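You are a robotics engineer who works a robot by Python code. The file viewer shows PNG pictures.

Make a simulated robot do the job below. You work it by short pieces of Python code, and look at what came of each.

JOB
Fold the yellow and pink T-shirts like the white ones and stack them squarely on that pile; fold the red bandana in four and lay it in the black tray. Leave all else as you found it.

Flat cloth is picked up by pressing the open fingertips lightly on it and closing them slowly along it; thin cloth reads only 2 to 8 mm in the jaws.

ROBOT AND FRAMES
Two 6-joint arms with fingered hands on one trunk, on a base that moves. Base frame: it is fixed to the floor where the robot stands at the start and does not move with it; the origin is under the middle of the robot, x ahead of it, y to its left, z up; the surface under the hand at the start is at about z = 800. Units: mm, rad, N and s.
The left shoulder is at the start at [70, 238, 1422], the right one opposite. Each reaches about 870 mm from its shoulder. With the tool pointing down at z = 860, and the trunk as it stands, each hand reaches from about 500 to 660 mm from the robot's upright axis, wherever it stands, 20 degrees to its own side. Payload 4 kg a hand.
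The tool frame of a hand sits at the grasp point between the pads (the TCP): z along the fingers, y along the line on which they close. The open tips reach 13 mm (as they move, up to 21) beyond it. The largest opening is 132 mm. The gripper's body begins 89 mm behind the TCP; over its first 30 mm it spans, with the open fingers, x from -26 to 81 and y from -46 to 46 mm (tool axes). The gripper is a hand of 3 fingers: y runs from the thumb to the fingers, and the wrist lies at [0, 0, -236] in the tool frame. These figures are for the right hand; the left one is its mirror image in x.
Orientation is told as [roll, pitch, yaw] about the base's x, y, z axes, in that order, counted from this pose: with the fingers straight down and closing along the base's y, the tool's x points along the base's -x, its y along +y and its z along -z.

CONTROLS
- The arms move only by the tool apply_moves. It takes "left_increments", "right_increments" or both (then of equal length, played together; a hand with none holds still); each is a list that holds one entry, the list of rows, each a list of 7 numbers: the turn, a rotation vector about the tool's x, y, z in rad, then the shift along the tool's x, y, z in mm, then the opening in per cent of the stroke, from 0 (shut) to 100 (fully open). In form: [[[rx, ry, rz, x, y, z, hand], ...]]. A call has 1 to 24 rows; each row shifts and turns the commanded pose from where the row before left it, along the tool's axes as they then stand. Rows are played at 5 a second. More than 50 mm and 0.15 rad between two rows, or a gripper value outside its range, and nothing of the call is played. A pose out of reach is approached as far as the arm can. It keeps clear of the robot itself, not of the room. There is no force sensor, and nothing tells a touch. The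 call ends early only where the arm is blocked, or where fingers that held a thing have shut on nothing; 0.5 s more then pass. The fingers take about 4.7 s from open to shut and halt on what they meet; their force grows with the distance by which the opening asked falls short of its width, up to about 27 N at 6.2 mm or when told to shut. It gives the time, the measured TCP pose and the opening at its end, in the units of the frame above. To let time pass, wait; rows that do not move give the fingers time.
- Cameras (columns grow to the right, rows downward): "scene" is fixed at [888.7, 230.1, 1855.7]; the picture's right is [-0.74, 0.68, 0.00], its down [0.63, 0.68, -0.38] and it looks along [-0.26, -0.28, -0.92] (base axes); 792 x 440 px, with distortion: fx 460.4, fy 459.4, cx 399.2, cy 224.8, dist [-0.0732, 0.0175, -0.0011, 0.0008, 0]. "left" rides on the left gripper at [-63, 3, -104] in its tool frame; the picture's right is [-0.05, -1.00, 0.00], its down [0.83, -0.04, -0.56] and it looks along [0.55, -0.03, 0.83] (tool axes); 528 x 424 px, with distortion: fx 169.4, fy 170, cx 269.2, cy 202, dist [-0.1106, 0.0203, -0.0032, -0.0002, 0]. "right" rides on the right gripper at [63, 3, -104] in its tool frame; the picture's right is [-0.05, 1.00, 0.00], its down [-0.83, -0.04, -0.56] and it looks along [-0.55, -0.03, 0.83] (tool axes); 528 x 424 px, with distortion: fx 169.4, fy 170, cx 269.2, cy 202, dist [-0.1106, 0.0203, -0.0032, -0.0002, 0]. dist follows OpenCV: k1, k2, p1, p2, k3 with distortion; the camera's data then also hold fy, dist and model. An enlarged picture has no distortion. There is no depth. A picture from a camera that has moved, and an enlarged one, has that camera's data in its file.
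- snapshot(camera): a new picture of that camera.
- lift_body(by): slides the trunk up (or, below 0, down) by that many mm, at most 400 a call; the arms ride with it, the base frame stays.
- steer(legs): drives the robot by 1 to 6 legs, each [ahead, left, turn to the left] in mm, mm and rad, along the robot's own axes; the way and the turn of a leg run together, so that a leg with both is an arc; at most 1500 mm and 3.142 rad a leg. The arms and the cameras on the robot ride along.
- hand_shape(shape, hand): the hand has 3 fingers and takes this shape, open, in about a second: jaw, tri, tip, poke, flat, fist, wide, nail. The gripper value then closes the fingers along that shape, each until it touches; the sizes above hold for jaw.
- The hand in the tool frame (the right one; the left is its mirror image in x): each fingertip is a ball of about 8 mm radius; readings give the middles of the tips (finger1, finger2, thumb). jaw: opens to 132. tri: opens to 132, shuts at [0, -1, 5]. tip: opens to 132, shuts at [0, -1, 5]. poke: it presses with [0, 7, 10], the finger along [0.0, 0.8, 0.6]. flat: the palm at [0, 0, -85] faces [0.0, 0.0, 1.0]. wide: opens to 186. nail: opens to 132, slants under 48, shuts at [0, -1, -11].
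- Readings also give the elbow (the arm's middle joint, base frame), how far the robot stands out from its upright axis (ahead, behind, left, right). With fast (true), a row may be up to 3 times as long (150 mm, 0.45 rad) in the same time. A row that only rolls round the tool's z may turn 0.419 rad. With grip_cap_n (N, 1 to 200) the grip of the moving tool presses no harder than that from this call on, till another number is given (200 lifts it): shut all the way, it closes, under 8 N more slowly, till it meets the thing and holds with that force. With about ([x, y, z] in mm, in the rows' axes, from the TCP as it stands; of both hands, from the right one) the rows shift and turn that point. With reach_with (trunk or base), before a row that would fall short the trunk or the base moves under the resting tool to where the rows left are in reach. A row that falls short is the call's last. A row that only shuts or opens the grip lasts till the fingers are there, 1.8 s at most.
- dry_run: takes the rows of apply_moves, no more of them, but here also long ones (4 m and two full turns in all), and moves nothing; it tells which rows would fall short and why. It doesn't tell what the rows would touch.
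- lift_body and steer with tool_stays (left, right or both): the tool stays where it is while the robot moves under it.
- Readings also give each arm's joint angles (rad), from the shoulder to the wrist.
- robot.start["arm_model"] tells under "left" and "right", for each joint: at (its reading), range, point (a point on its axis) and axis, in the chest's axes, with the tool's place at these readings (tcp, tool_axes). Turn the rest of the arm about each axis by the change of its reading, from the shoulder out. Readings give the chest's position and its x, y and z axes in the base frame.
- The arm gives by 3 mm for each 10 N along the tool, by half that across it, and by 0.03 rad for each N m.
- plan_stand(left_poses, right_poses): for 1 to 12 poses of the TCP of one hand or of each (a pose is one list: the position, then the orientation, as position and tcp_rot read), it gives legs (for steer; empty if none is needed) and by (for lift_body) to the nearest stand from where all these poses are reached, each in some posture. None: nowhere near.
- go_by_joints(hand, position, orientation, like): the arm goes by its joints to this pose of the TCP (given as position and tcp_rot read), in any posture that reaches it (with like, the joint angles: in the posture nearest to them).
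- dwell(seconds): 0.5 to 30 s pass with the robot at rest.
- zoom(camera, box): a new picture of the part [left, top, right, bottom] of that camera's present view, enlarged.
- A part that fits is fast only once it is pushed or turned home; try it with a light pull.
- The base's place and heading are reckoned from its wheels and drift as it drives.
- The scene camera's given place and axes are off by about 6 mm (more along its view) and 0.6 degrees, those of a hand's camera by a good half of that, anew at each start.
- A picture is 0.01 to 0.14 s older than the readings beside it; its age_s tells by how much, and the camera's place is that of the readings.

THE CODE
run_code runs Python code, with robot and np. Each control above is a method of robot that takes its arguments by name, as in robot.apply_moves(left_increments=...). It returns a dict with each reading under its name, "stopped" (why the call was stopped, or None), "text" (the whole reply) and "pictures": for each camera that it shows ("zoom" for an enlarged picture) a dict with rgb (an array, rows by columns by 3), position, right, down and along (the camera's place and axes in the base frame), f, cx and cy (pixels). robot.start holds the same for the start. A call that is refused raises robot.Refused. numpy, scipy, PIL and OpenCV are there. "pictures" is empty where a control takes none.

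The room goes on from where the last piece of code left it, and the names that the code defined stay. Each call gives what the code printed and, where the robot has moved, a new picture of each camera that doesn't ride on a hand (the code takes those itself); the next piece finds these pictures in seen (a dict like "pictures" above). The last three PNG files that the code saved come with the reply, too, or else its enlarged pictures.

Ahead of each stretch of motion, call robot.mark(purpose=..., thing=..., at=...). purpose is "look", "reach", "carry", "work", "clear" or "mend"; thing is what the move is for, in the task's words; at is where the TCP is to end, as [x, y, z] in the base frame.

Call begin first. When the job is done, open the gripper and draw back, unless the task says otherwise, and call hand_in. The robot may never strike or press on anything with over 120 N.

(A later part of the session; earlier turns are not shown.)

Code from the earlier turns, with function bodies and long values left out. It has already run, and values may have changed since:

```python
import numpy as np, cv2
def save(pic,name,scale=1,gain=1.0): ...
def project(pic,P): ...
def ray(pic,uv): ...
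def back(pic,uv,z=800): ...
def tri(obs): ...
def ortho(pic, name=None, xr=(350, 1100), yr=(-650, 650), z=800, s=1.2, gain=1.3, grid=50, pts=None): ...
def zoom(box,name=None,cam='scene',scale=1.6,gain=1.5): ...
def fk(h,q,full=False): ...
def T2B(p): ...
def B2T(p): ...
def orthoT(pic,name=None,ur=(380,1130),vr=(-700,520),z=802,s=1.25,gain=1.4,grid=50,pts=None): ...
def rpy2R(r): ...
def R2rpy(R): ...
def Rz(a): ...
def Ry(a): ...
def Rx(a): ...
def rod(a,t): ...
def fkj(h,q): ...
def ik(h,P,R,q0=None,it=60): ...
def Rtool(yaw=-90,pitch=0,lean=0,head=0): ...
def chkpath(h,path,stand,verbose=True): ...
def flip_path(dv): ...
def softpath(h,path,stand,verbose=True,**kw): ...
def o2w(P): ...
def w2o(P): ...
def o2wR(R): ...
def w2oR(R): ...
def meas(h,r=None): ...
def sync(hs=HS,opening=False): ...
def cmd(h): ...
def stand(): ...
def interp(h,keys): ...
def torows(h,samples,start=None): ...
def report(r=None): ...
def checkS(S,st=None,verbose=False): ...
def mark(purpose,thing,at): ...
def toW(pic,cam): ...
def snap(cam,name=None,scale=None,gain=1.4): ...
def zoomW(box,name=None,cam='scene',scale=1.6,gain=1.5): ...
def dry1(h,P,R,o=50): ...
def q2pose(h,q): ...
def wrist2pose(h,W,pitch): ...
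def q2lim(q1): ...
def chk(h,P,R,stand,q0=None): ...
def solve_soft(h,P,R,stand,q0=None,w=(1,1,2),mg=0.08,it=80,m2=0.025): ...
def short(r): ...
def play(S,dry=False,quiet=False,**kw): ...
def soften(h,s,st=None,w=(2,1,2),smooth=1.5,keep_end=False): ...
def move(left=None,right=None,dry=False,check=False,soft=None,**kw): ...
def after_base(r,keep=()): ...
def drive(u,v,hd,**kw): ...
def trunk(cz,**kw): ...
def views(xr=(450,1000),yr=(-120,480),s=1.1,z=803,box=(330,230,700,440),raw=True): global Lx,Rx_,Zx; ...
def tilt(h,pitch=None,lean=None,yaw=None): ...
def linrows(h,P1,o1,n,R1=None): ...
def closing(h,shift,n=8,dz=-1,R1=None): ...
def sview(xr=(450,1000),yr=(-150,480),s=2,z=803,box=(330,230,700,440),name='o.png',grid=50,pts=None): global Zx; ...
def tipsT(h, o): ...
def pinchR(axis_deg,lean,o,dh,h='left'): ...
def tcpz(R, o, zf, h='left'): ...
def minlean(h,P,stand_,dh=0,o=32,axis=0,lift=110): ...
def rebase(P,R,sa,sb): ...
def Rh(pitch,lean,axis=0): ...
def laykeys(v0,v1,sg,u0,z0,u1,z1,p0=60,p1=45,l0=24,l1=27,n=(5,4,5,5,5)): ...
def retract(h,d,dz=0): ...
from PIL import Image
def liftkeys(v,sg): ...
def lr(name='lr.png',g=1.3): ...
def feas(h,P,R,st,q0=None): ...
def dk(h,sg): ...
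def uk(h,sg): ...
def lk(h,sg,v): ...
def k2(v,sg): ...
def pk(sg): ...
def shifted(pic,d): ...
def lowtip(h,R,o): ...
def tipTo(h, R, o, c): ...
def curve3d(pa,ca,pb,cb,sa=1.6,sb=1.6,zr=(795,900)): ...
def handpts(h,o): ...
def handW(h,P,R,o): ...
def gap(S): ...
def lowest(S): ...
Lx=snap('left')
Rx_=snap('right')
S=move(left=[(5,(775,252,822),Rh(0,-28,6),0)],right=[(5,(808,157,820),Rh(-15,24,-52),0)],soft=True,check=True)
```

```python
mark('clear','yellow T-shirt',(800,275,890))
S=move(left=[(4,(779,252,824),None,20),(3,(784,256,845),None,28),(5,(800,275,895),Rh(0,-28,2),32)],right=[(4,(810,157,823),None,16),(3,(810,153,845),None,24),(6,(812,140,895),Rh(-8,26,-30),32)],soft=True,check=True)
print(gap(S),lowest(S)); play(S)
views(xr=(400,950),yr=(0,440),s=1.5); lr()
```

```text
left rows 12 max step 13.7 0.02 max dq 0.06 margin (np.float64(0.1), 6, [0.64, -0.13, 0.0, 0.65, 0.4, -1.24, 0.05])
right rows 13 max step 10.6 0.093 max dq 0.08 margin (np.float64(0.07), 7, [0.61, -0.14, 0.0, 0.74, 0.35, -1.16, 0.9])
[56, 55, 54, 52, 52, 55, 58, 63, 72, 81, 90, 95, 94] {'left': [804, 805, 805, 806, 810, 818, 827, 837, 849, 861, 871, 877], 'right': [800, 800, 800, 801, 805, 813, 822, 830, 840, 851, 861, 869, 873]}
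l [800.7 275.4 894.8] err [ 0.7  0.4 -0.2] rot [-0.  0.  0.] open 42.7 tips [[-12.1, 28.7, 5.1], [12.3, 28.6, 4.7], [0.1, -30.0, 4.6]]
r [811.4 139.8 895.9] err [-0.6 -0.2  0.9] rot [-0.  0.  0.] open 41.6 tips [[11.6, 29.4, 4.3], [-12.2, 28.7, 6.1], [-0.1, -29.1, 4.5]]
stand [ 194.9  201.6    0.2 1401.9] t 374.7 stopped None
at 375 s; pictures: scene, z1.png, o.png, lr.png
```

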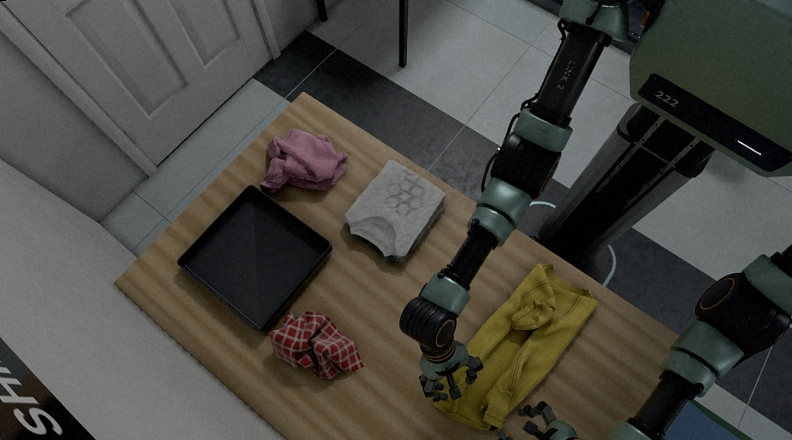

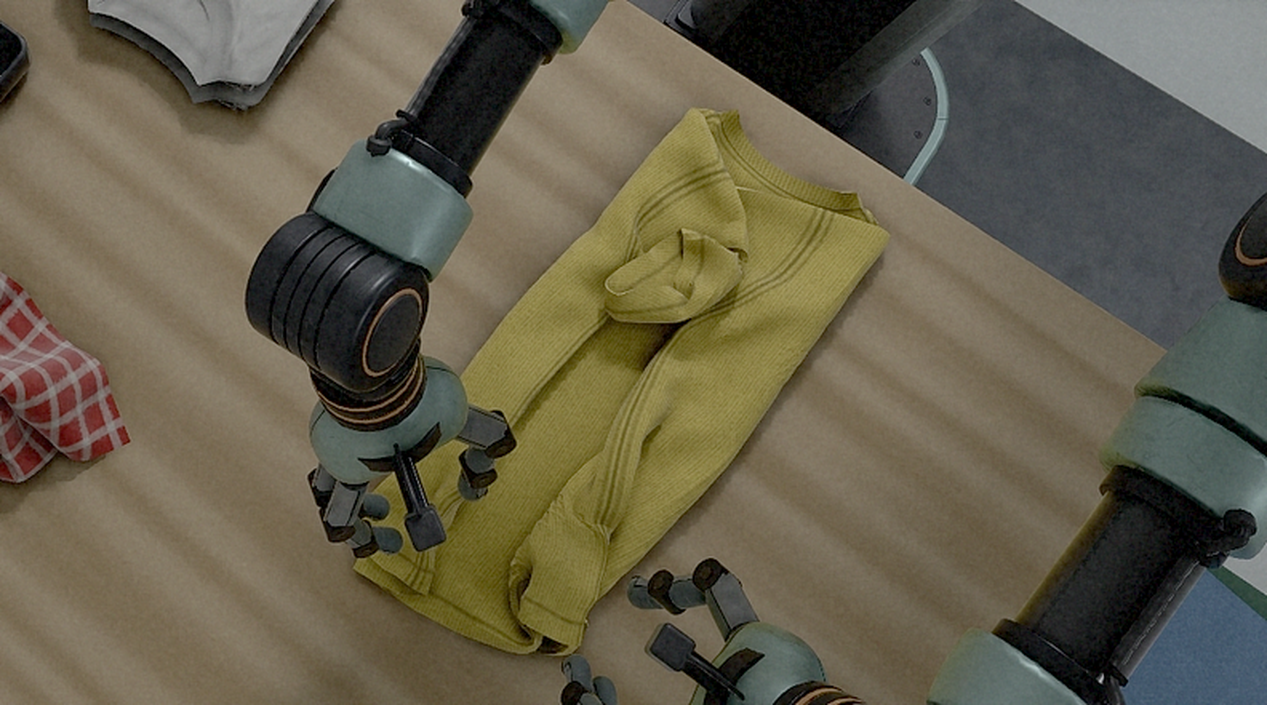

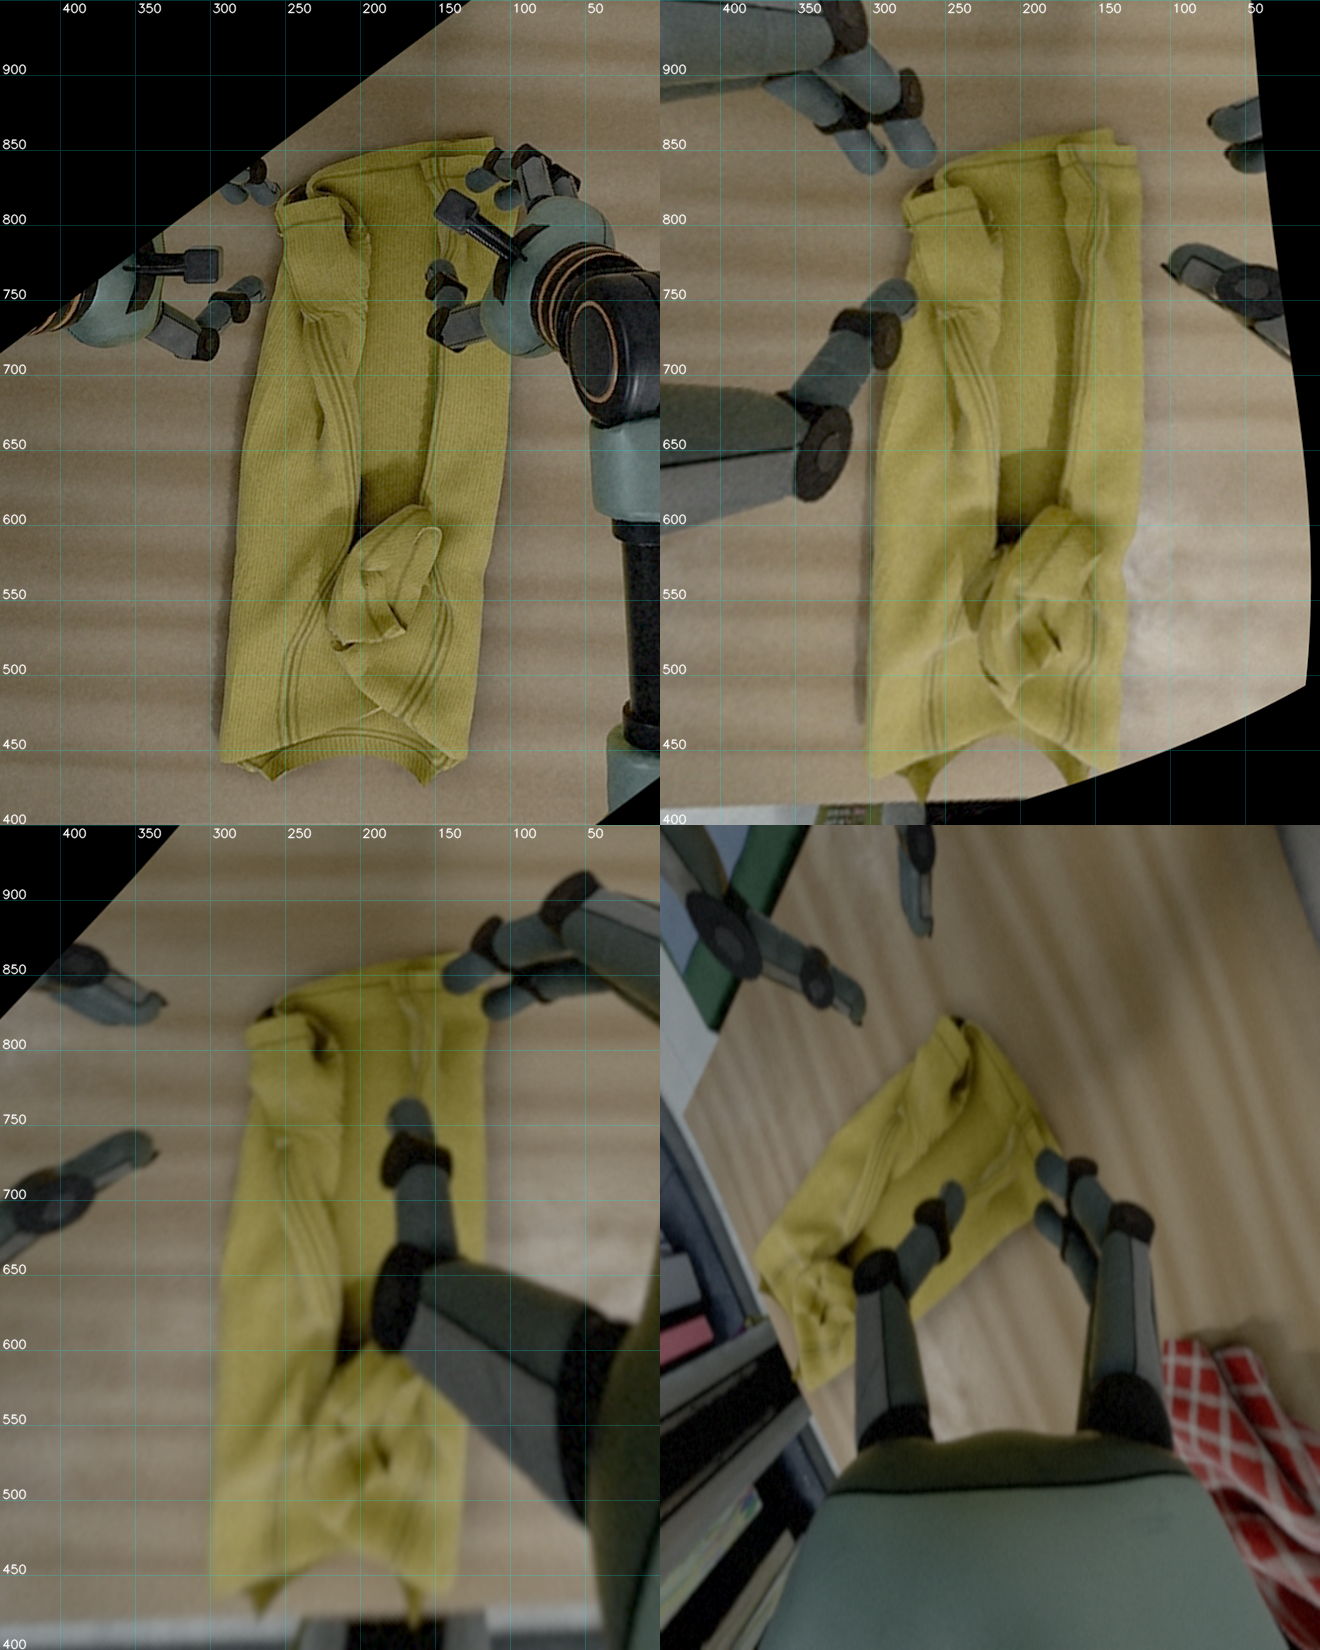

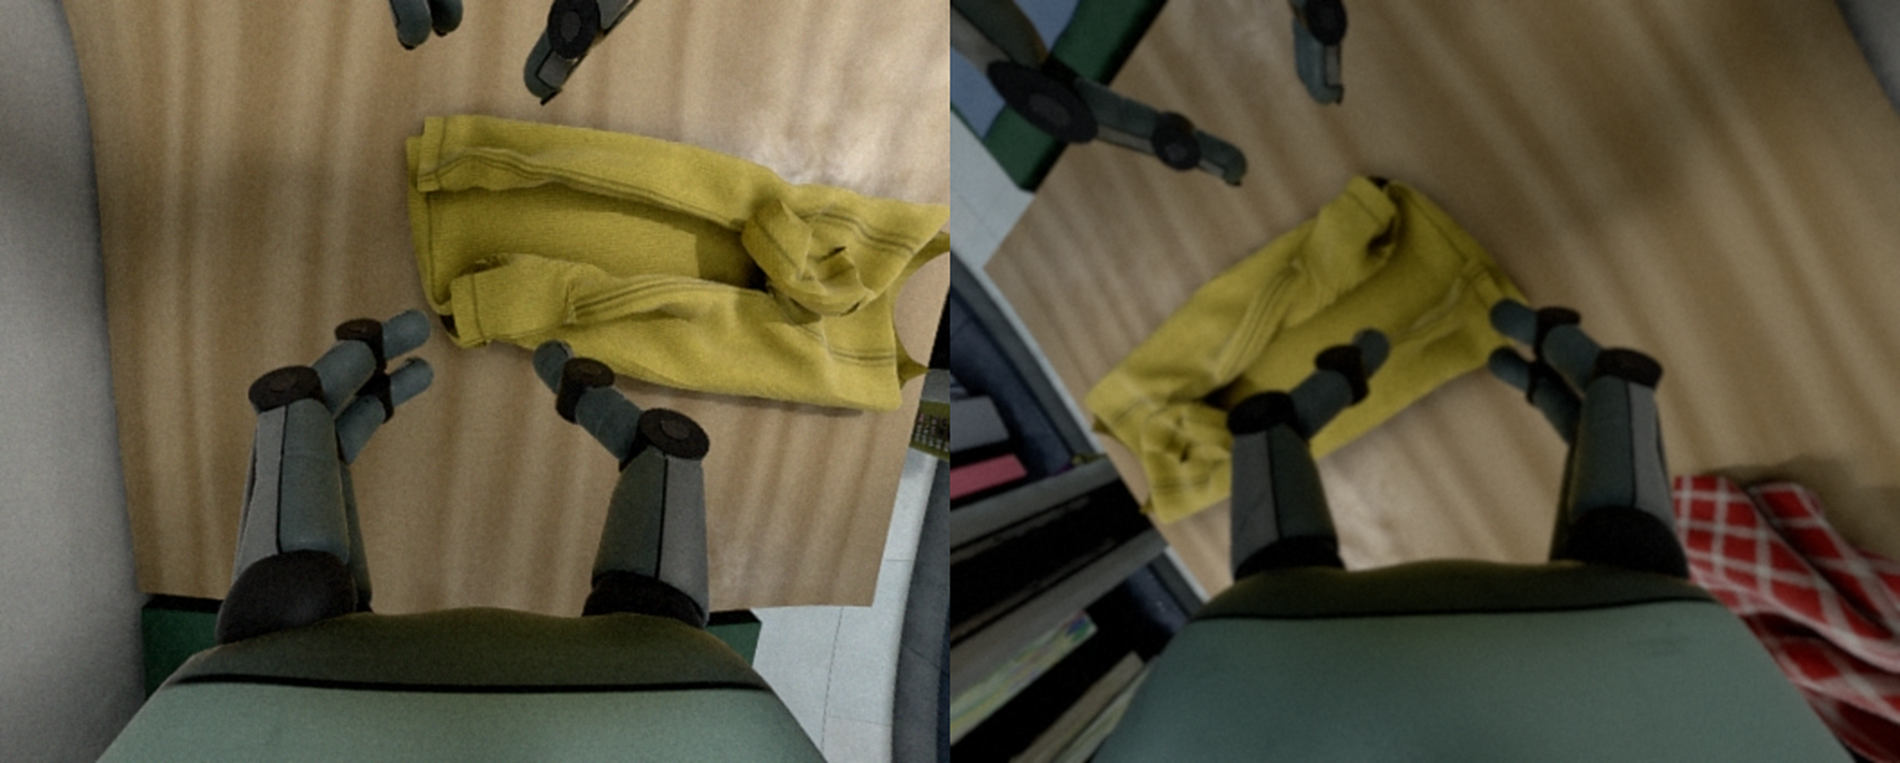

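```python
ZS=zoomW((480,255,612,345),'zs.png','scene'); ZL=zoomW((380,70,528,230),'zl.png','left'); ZR=zoomW((60,170,230,300),'zr.png','right')
print(ZS['rgb'].shape,ZL['rgb'].shape,ZR['rgb'].shape)
```

```text
(441, 792, 3) (425, 528, 3) (425, 528, 3)
at 375 s; pictures: zs.png, zl.png, zr.png
```

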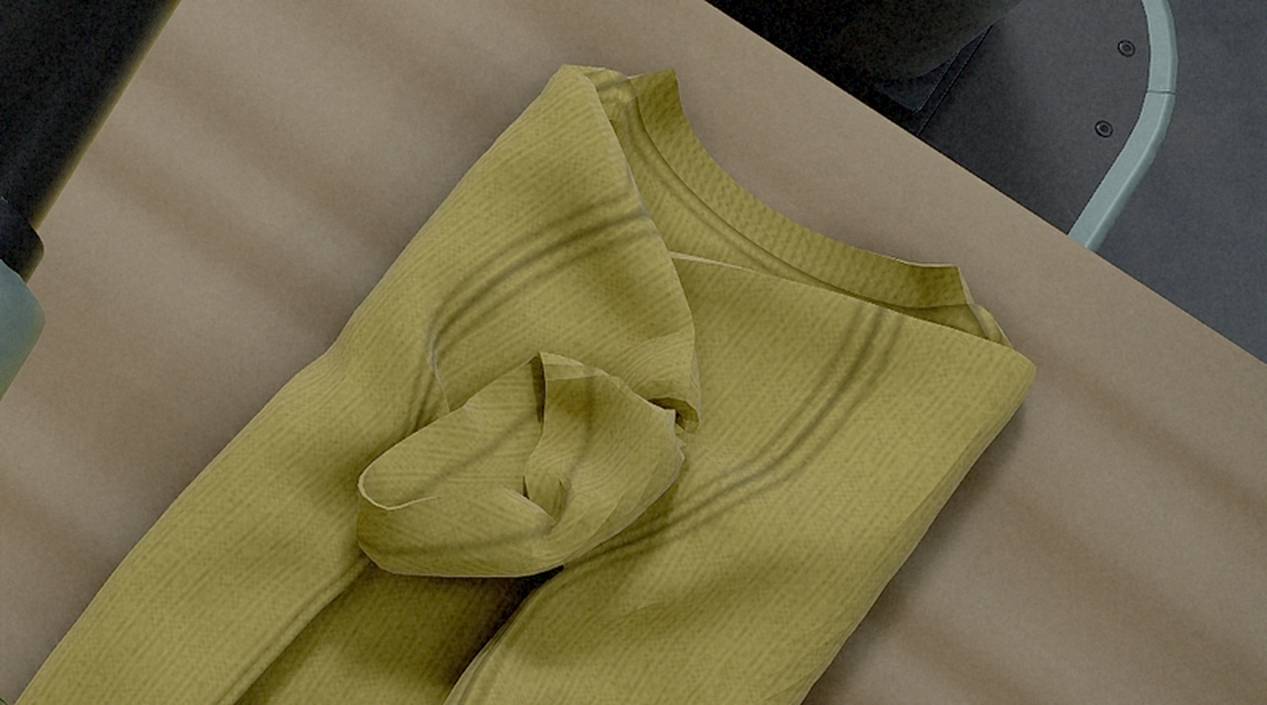

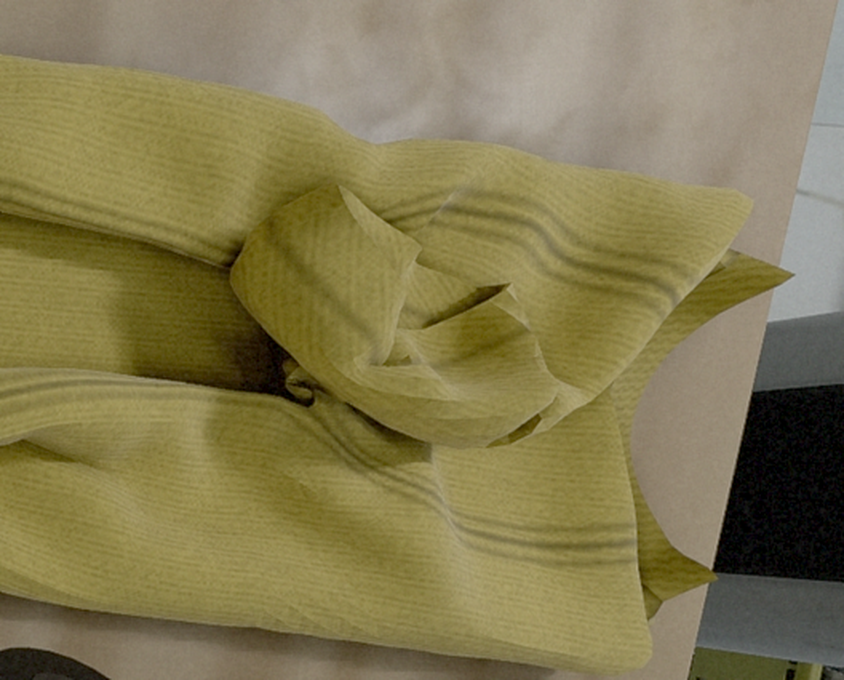

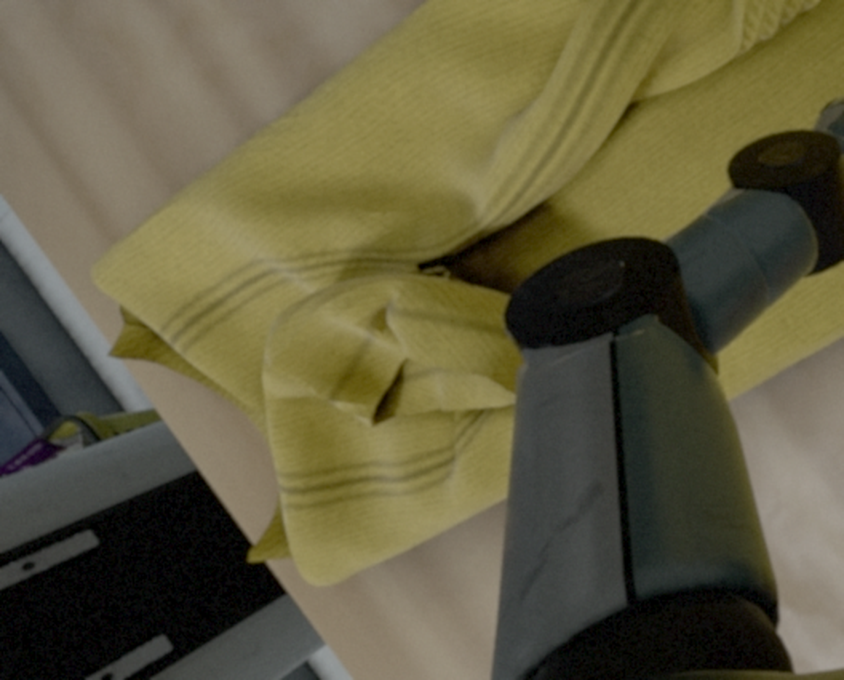

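```python
ZSo=shifted(ZS,(3,13,0))
def T(*obs): 
    P,res=tri([(p,np.array(uv)/1.6) for p,uv in obs]); print(np.round(P),[r.tolist() for r in res]); return P
T((ZSo,(541,352)),(ZL,(508,284)),(ZR,(375,424)))
T((ZSo,(362,485)),(ZL,(340,186)))
T((ZSo,(676,70)),(ZL,(795,274)),(ZR,(247,560)))
T((ZSo,(958,266)),(ZL,(718,577)),(ZR,(108,354)))
T((ZSo,(1033,365)),(ZL,(648,660)),(ZR,(93,272)))
T((ZSo,(562,66)),(ZL,(752,200)),(ZR,(312,585)))
T((ZSo,(555,518)),(ZL,(385,362)),(ZR,(388,305)))
T((ZSo,(675,410)),(ZL,(545,418)))
```

```text
[537. 180. 817.] [[-3.6, -3.0], [-4.7, 0.7], [-5.0, -1.5]]
[605. 160. 826.] [[2.0, -0.2], [-1.4, -1.2]]
[433. 166. 813.] [[-8.4, -4.7], [-4.3, 1.9], [-6.7, -3.1]]
[435. 266. 813.] [[-6.0, -6.3], [-6.4, -0.2], [-7.1, -3.9]]
[447. 298. 810.] [[-8.1, -8.6], [-7.1, 0.8], [-8.0, -4.7]]
[451. 141. 810.] [[-0.0, -1.9], [-6.1, -1.9], [-4.2, -1.1]]
[579. 209. 823.] [[-1.0, -1.5], [-5.9, 0.6], [-4.6, 0.6]]
[533. 222. 831.] [[2.5, 0.5], [-1.1, -1.9]]
at 375 s; pictures: none, as the robot has not moved
```

```python
st=stand()
print(minlean('left',(795,250,815),st,0,36,0),minlean('right',(820,146,815),st,0,36,0),minlean('left',(795,250,815),st,0,36,10),minlean('right',(820,146,815),st,0,36,-10))
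for su in (20,0,-30):
  for cz in (1400,1370):
    s2=(su,201,0,cz)
    print(su,cz,'end',[(p,[l for l in (20,25,30,35,40) if feas('right',(496,152,838),Rh(p,l),s2) and feas('left',(521,260,838),Rh(p,-l),s2)][:1]) for p in (20,30,40,50,60)],
      'far pinch',minlean('left',(640,272,815),s2,-8,44,0))
```

```text
22 99 12 99
20 1400 end [(20, [35]), (30, [35]), (40, [35]), (50, [35]), (60, [35])] far pinch 99
20 1370 end [(20, [40]), (30, [40]), (40, [40]), (50, [40]), (60, [40])] far pinch 99
0 1400 end [(20, [35]), (30, [35]), (40, [35]), (50, [35]), (60, [35])] far pinch 99
0 1370 end [(20, [35]), (30, [40]), (40, [40]), (50, [40]), (60, [35])] far pinch 99
-30 1400 end [(20, [35]), (30, [35]), (40, [35]), (50, [35]), (60, [35])] far pinch 99
-30 1370 end [(20, [35]), (30, [35]), (40, [35]), (50, [35]), (60, [35])] far pinch 99
at 375 s; pictures: none, as the robot has not moved
```

```python
for cz in (1420,1390,1360,1330,1300):
    s2=(0,0,0,cz)
    for p,z in ((-8,816),(3,816),(25,890),(45,838)):
        row=[]
        for x in range(420,760,40):
            l=[l for l in range(16,44,3) if feas('left',(x,56,z),Rh(p,-l),s2)]
            row.append(l[0] if l else '--')
        print(cz,p,z,row)
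print(list(range(420,760,40)))
```

```text
1420 -8 816 [31, 28, 22, '--', '--', '--', '--', '--', '--']
1420 3 816 [34, 31, 28, 25, '--', '--', '--', '--', '--']
1420 25 890 [37, 37, 34, 34, 31, 28, 22, 16, '--']
1420 45 838 [34, 34, 34, 31, 31, 28, 22, '--', '--']
1390 -8 816 [31, 31, 25, 16, '--', '--', '--', '--', '--']
1390 3 816 [34, 31, 31, 25, 16, '--', '--', '--', '--']
1390 25 890 [40, 37, 37, 34, 31, 28, 22, 16, '--']
1390 45 838 [37, 34, 34, 34, 31, 28, 25, 19, '--']
1360 -8 816 [34, 31, 28, 19, '--', '--', '--', '--', '--']
1360 3 816 [34, 34, 31, 28, 19, 16, '--', '--', '--']
1360 25 890 [40, 40, 37, 34, 34, 31, 25, 16, '--']
1360 45 838 [37, 37, 37, 34, 31, 31, 28, 22, 16]
1330 -8 816 [34, 34, 31, 22, 16, '--', '--', '--', '--']
1330 3 816 [37, 34, 34, 31, 22, 16, '--', '--', '--']
1330 25 890 [40, 40, 37, 37, 34, 31, 25, 16, 16]
1330 45 838 [40, 37, 37, 34, 34, 31, 31, 25, 16]
1300 -8 816 [37, 34, 31, 25, 16, '--', '--', '--', '--']
1300 3 816 [37, 37, 34, 31, 25, 16, '--', '--', '--']
1300 25 890 [43, 40, 40, 37, 34, 31, 25, 19, 16]
1300 45 838 [40, 40, 37, 37, 34, 34, 31, 25, 19]
[420, 460, 500, 540, 580, 620, 660, 700, 740]
at 375 s; pictures: none, as the robot has not moved
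```

```python
s2=(st[0],st[1],st[2],1355)
for ax in (0,6,12):
    print(ax,[l for l in range(14,40,2) if feas('left',(794,250,818),pinchR(ax,-l,34,0)[0],s2)],[l for l in range(10,40,2) if feas('right',(820,146,816),pinchR(-ax,l,34,0)[0],s2)])
RL,pl=pinchR(4,-26,34,0); RR,pr=pinchR(-4,20,34,0,'right')
PL=np.array([794,250,tcpz(RL,34,802.5)]); PR=np.array([821,147,tcpz(RR,34,802.5,'right')])
print(pl,pr,PL,PR,gap({'left':[(PL,RL,34/1.32)],'right':[(PR,RR,34/1.32)]}))
tl=PL+tipsT('left',34)@RL.T; tr=PR+tipsT('right',34)@RR.T; print(tl.round(),tr.round())
a=ortho(Lx,None,xr=(700,900),yr=(90,310),z=808,s=3,gain=1.5,pts=list(tl)+list(tr)); b=ortho(Rx_,None,xr=(700,900),yr=(90,310),z=808,s=3,gain=1.5,pts=list(tl)+list(tr))
Image.fromarray(np.hstack([a,b])).save('o.png')
```

```text
0 [20, 22, 24, 26, 28, 30, 32, 34, 36, 38] [10, 12, 14, 16, 18, 20, 22, 24, 26, 28, 30, 32, 34, 36, 38]
6 [24, 26, 28, 30, 32, 34, 36, 38] [10, 12, 14, 16, 18, 20, 22, 24, 26, 28, 30, 32, 34, 36, 38]
12 [28, 30, 32, 34, 36, 38] [10, 12, 14, 16, 18, 20, 22, 24, 26, 28, 30, 32, 34, 36, 38]
7.397663209928382 6.1825006861060325 [794.   250.   817.02] [821.   147.   816.63] [34]
[[820. 260. 810.]
 [820. 239. 821.]
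 [769. 247. 810.]] [[847. 158. 819.]
 [846. 136. 810.]
 [796. 150. 810.]]
at 375 s; pictures: o.png
```

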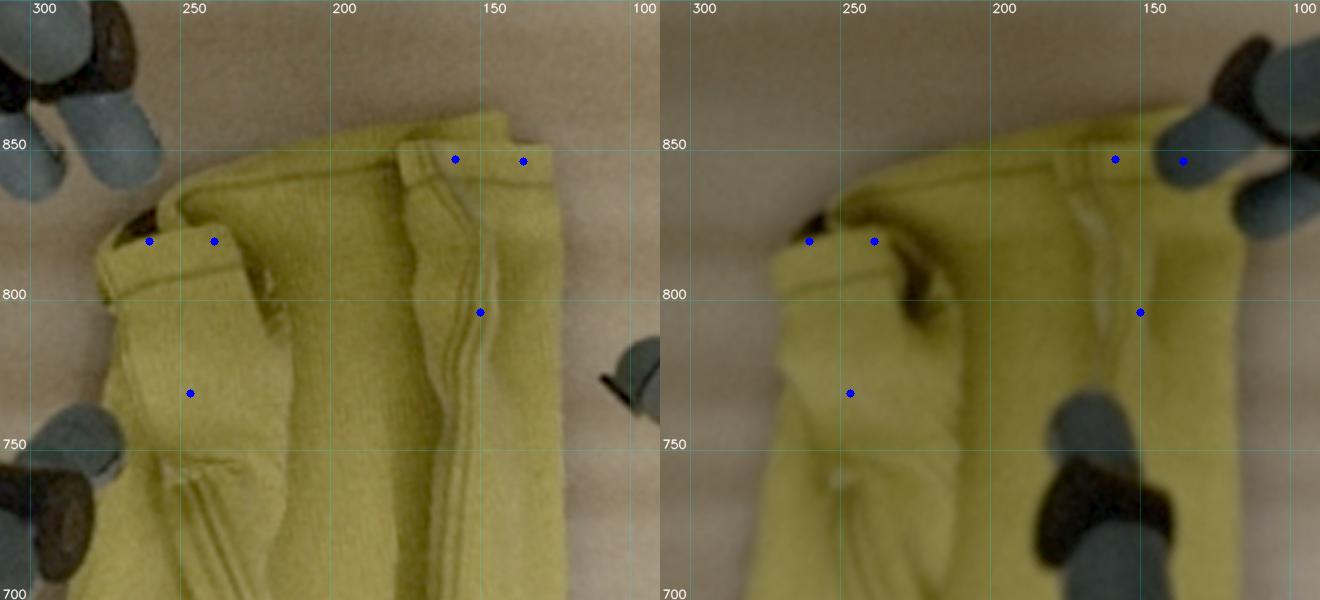

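```python
RL,pl=pinchR(2,-24,38,0); RR,pr=pinchR(-4,19,36,0,'right')
PL=np.array([788,253,tcpz(RL,38,802.5)]); PR=np.array([820,146,tcpz(RR,36,802,'right')])
mark('reach','yellow T-shirt hem',PL)
trunk(1357)
S=move(left=[(5,PL+[2,6,28],RL,38/1.32),(5,PL,RL,None)],right=[(6,PR+[-1,-2,22],RR,36/1.32),(4,PR,RR,None)],soft=True,check=True)
print(gap(S),lowest(S)); play(S)
Lx=snap('left');Rx_=snap('right');lr()
```

```text
l [800.1 275.6 850.9] err [0. 0. 0.] rot [0. 0. 0.] open 42.7 tips [[-12.1, 28.7, 5.1], [12.3, 28.6, 4.7], [0.1, -30.0, 4.6]]
r [810.7 140.  850.7] err [0. 0. 0.] rot [0. 0. 0.] open 41.6 tips [[11.6, 29.4, 4.3], [-12.2, 28.7, 6.1], [-0.1, -29.1, 4.5]]
stand [ 194.9  201.6    0.2 1357.1] t 375.8 stopped None
left rows 10 max step 7.5 0.037 max dq 0.07 margin (np.float64(0.03), 4, [0.53, -0.17, 0.0, 0.99, 0.28, -1.38, 0.05])
right rows 10 max step 6.9 0.122 max dq 0.1 margin (np.float64(0.06), 5, [0.68, -0.18, 0.0, 0.75, 0.18, -1.28, 0.12])
[86, 75, 62, 51, 43, 40, 39, 37, 36, 35] {'left': [833, 833, 833, 831, 829, 825, 819, 811, 805, 801], 'right': [829, 829, 829, 828, 826, 823, 818, 811, 805, 801]}
l [787.3 252.9 820.4] err [-0.7 -0.1  3.5] rot [-0.    0.   -0.01] open 38.1 tips [[-11.9, 27.4, 5.5], [11.9, 27.3, 4.7], [-0.3, -26.9, 3.7]]
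r [820.3 145.8 819.7] err [ 0.3 -0.2  3.6] rot [ 0.   -0.   -0.01] open 36.2 tips [[12.3, 26.0, 5.8], [-12.1, 25.9, 5.5], [0.3, -26.9, 3.6]]
stand [ 194.9  201.5    0.2 1357.4] t 378.3 stopped None
at 378 s; pictures: scene, lr.png
```

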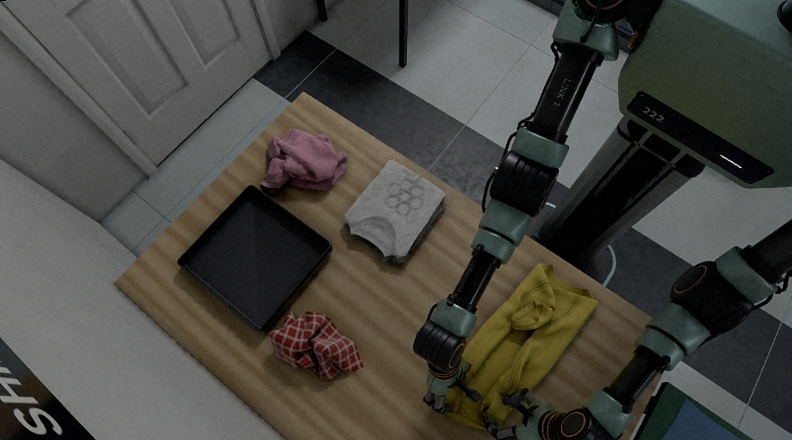

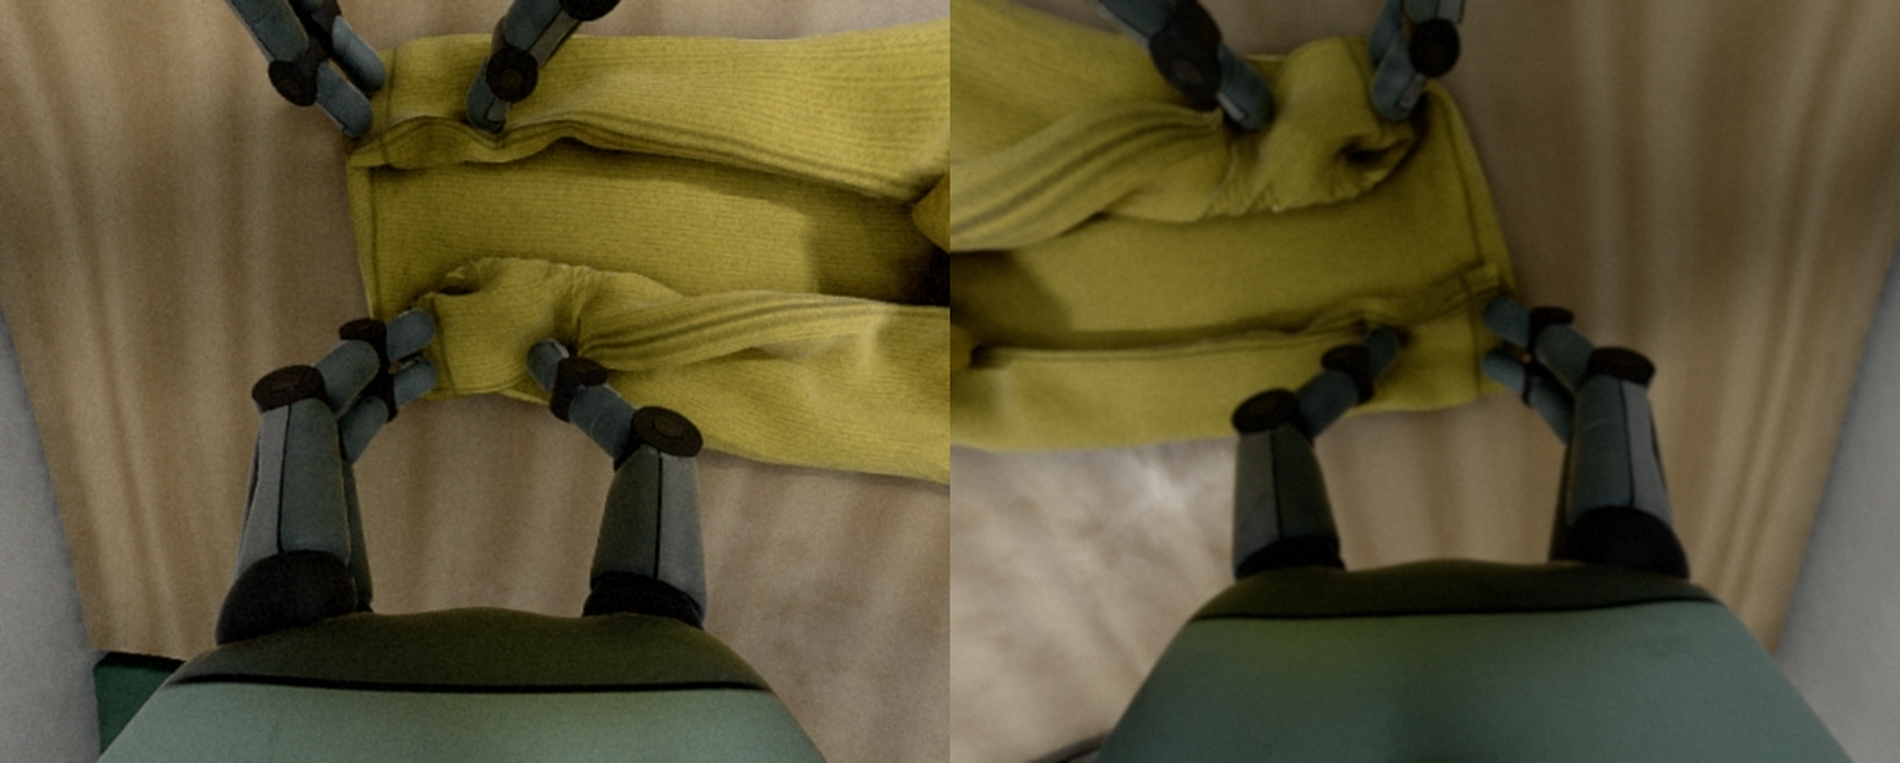

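```python
mark('work','yellow T-shirt hem',PL)
play({'left':closing('left',(-7,0),9,dz=-0.5),'right':closing('right',(-7,0),9,dz=-0.5)})
Lx=snap('left');Rx_=snap('right');lr()
```

```text
l [781.7 252.1 816.9] err [ 0.7 -0.9  0.5] rot [ 0.   -0.01 -0.  ] open 11.6 tips [[-12.0, 9.7, 2.5], [11.8, 10.3, 2.7], [-0.2, -8.9, 1.5]]
r [815.4 146.3 817.7] err [2.4 0.3 2.1] rot [-0.   -0.01 -0.01] open 6.8 tips [[11.6, 6.6, 2.3], [-12.3, 7.1, 3.5], [0.1, -4.2, 0.1]]
stand [ 194.9  201.6    0.2 1357.1] t 383.0 stopped None
at 383 s; pictures: scene, lr.png
```

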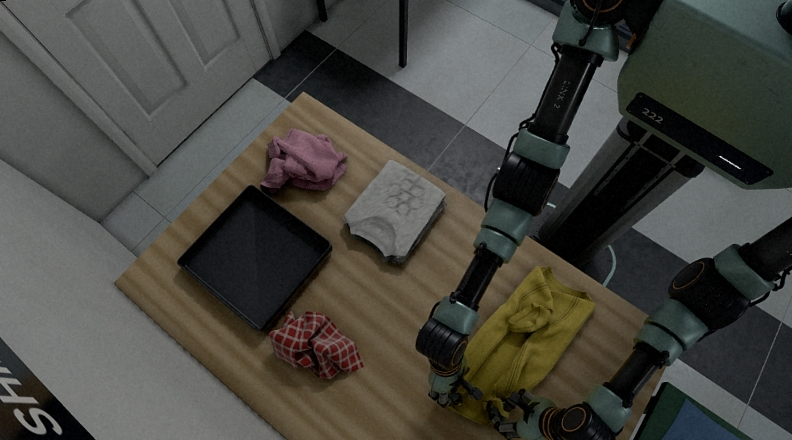

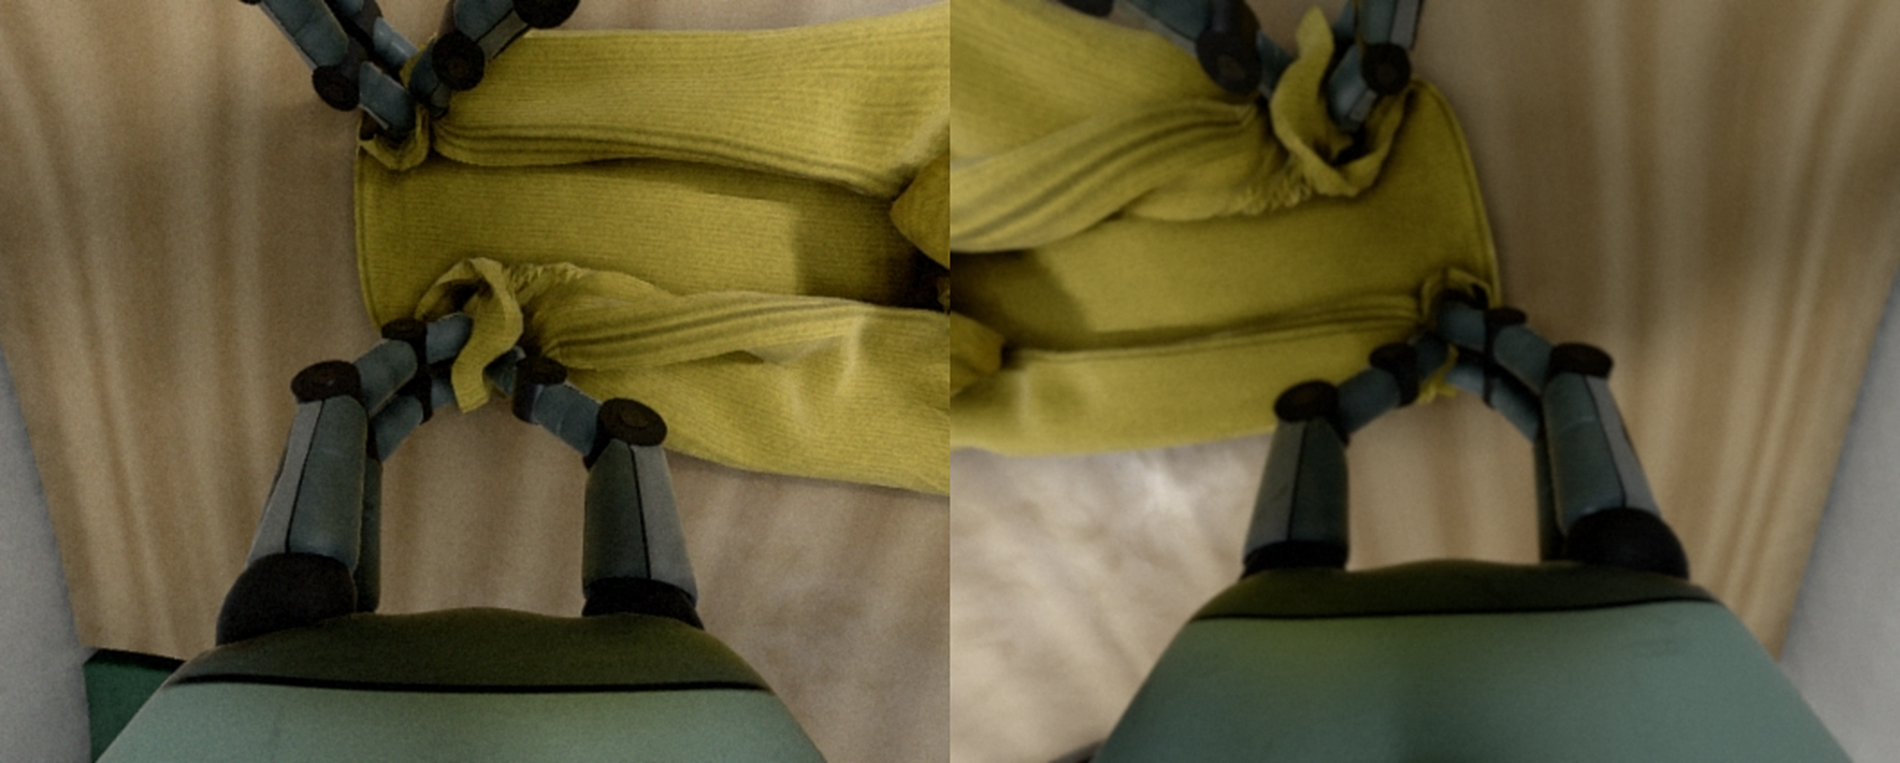

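```python
mark('work','yellow T-shirt half fold',(530,262,840))
S=move(left=[(4,(772,255,848),Rh(12,-26,2),0),(5,(735,260,888),Rh(24,-31,0),0)],right=[(4,(803,146,850),Rh(12,22,-2),0),(5,(755,147,902),Rh(24,31,0),0)],soft=True,check=True)
print(gap(S)); play(S)
views(xr=(400,950),yr=(0,440),s=1.5); lr()
```

```text
left rows 9 max step 13.5 0.058 max dq 0.1 margin (np.float64(0.03), 4, [0.35, -0.13, 0.0, 1.25, 0.44, -1.36, -0.06])
right rows 9 max step 17.7 0.072 max dq 0.13 margin (np.float64(0.03), 5, [0.37, -0.14, 0.0, 1.27, 0.4, -1.36, -0.06])
[41, 47, 54, 61, 70, 74, 74, 75, 75]
l [734.2 259.5 886.8] err [-0.8 -0.5 -1.2] rot [-0.  0. -0.] open 10.5 tips [[-12.0, 9.8, 4.1], [11.4, 8.6, 2.9], [-0.2, -8.9, 1.5]]
r [755.3 147.3 902.1] err [0.3 0.3 0.1] rot [-0. -0. -0.] open 5.1 tips [[11.6, 6.6, 2.3], [-12.3, 7.1, 3.5], [-0.1, -4.2, 1.9]]
stand [ 194.9  201.6    0.2 1357.1] t 385.7 stopped None
at 386 s; pictures: scene, z1.png, o.png, lr.png
```

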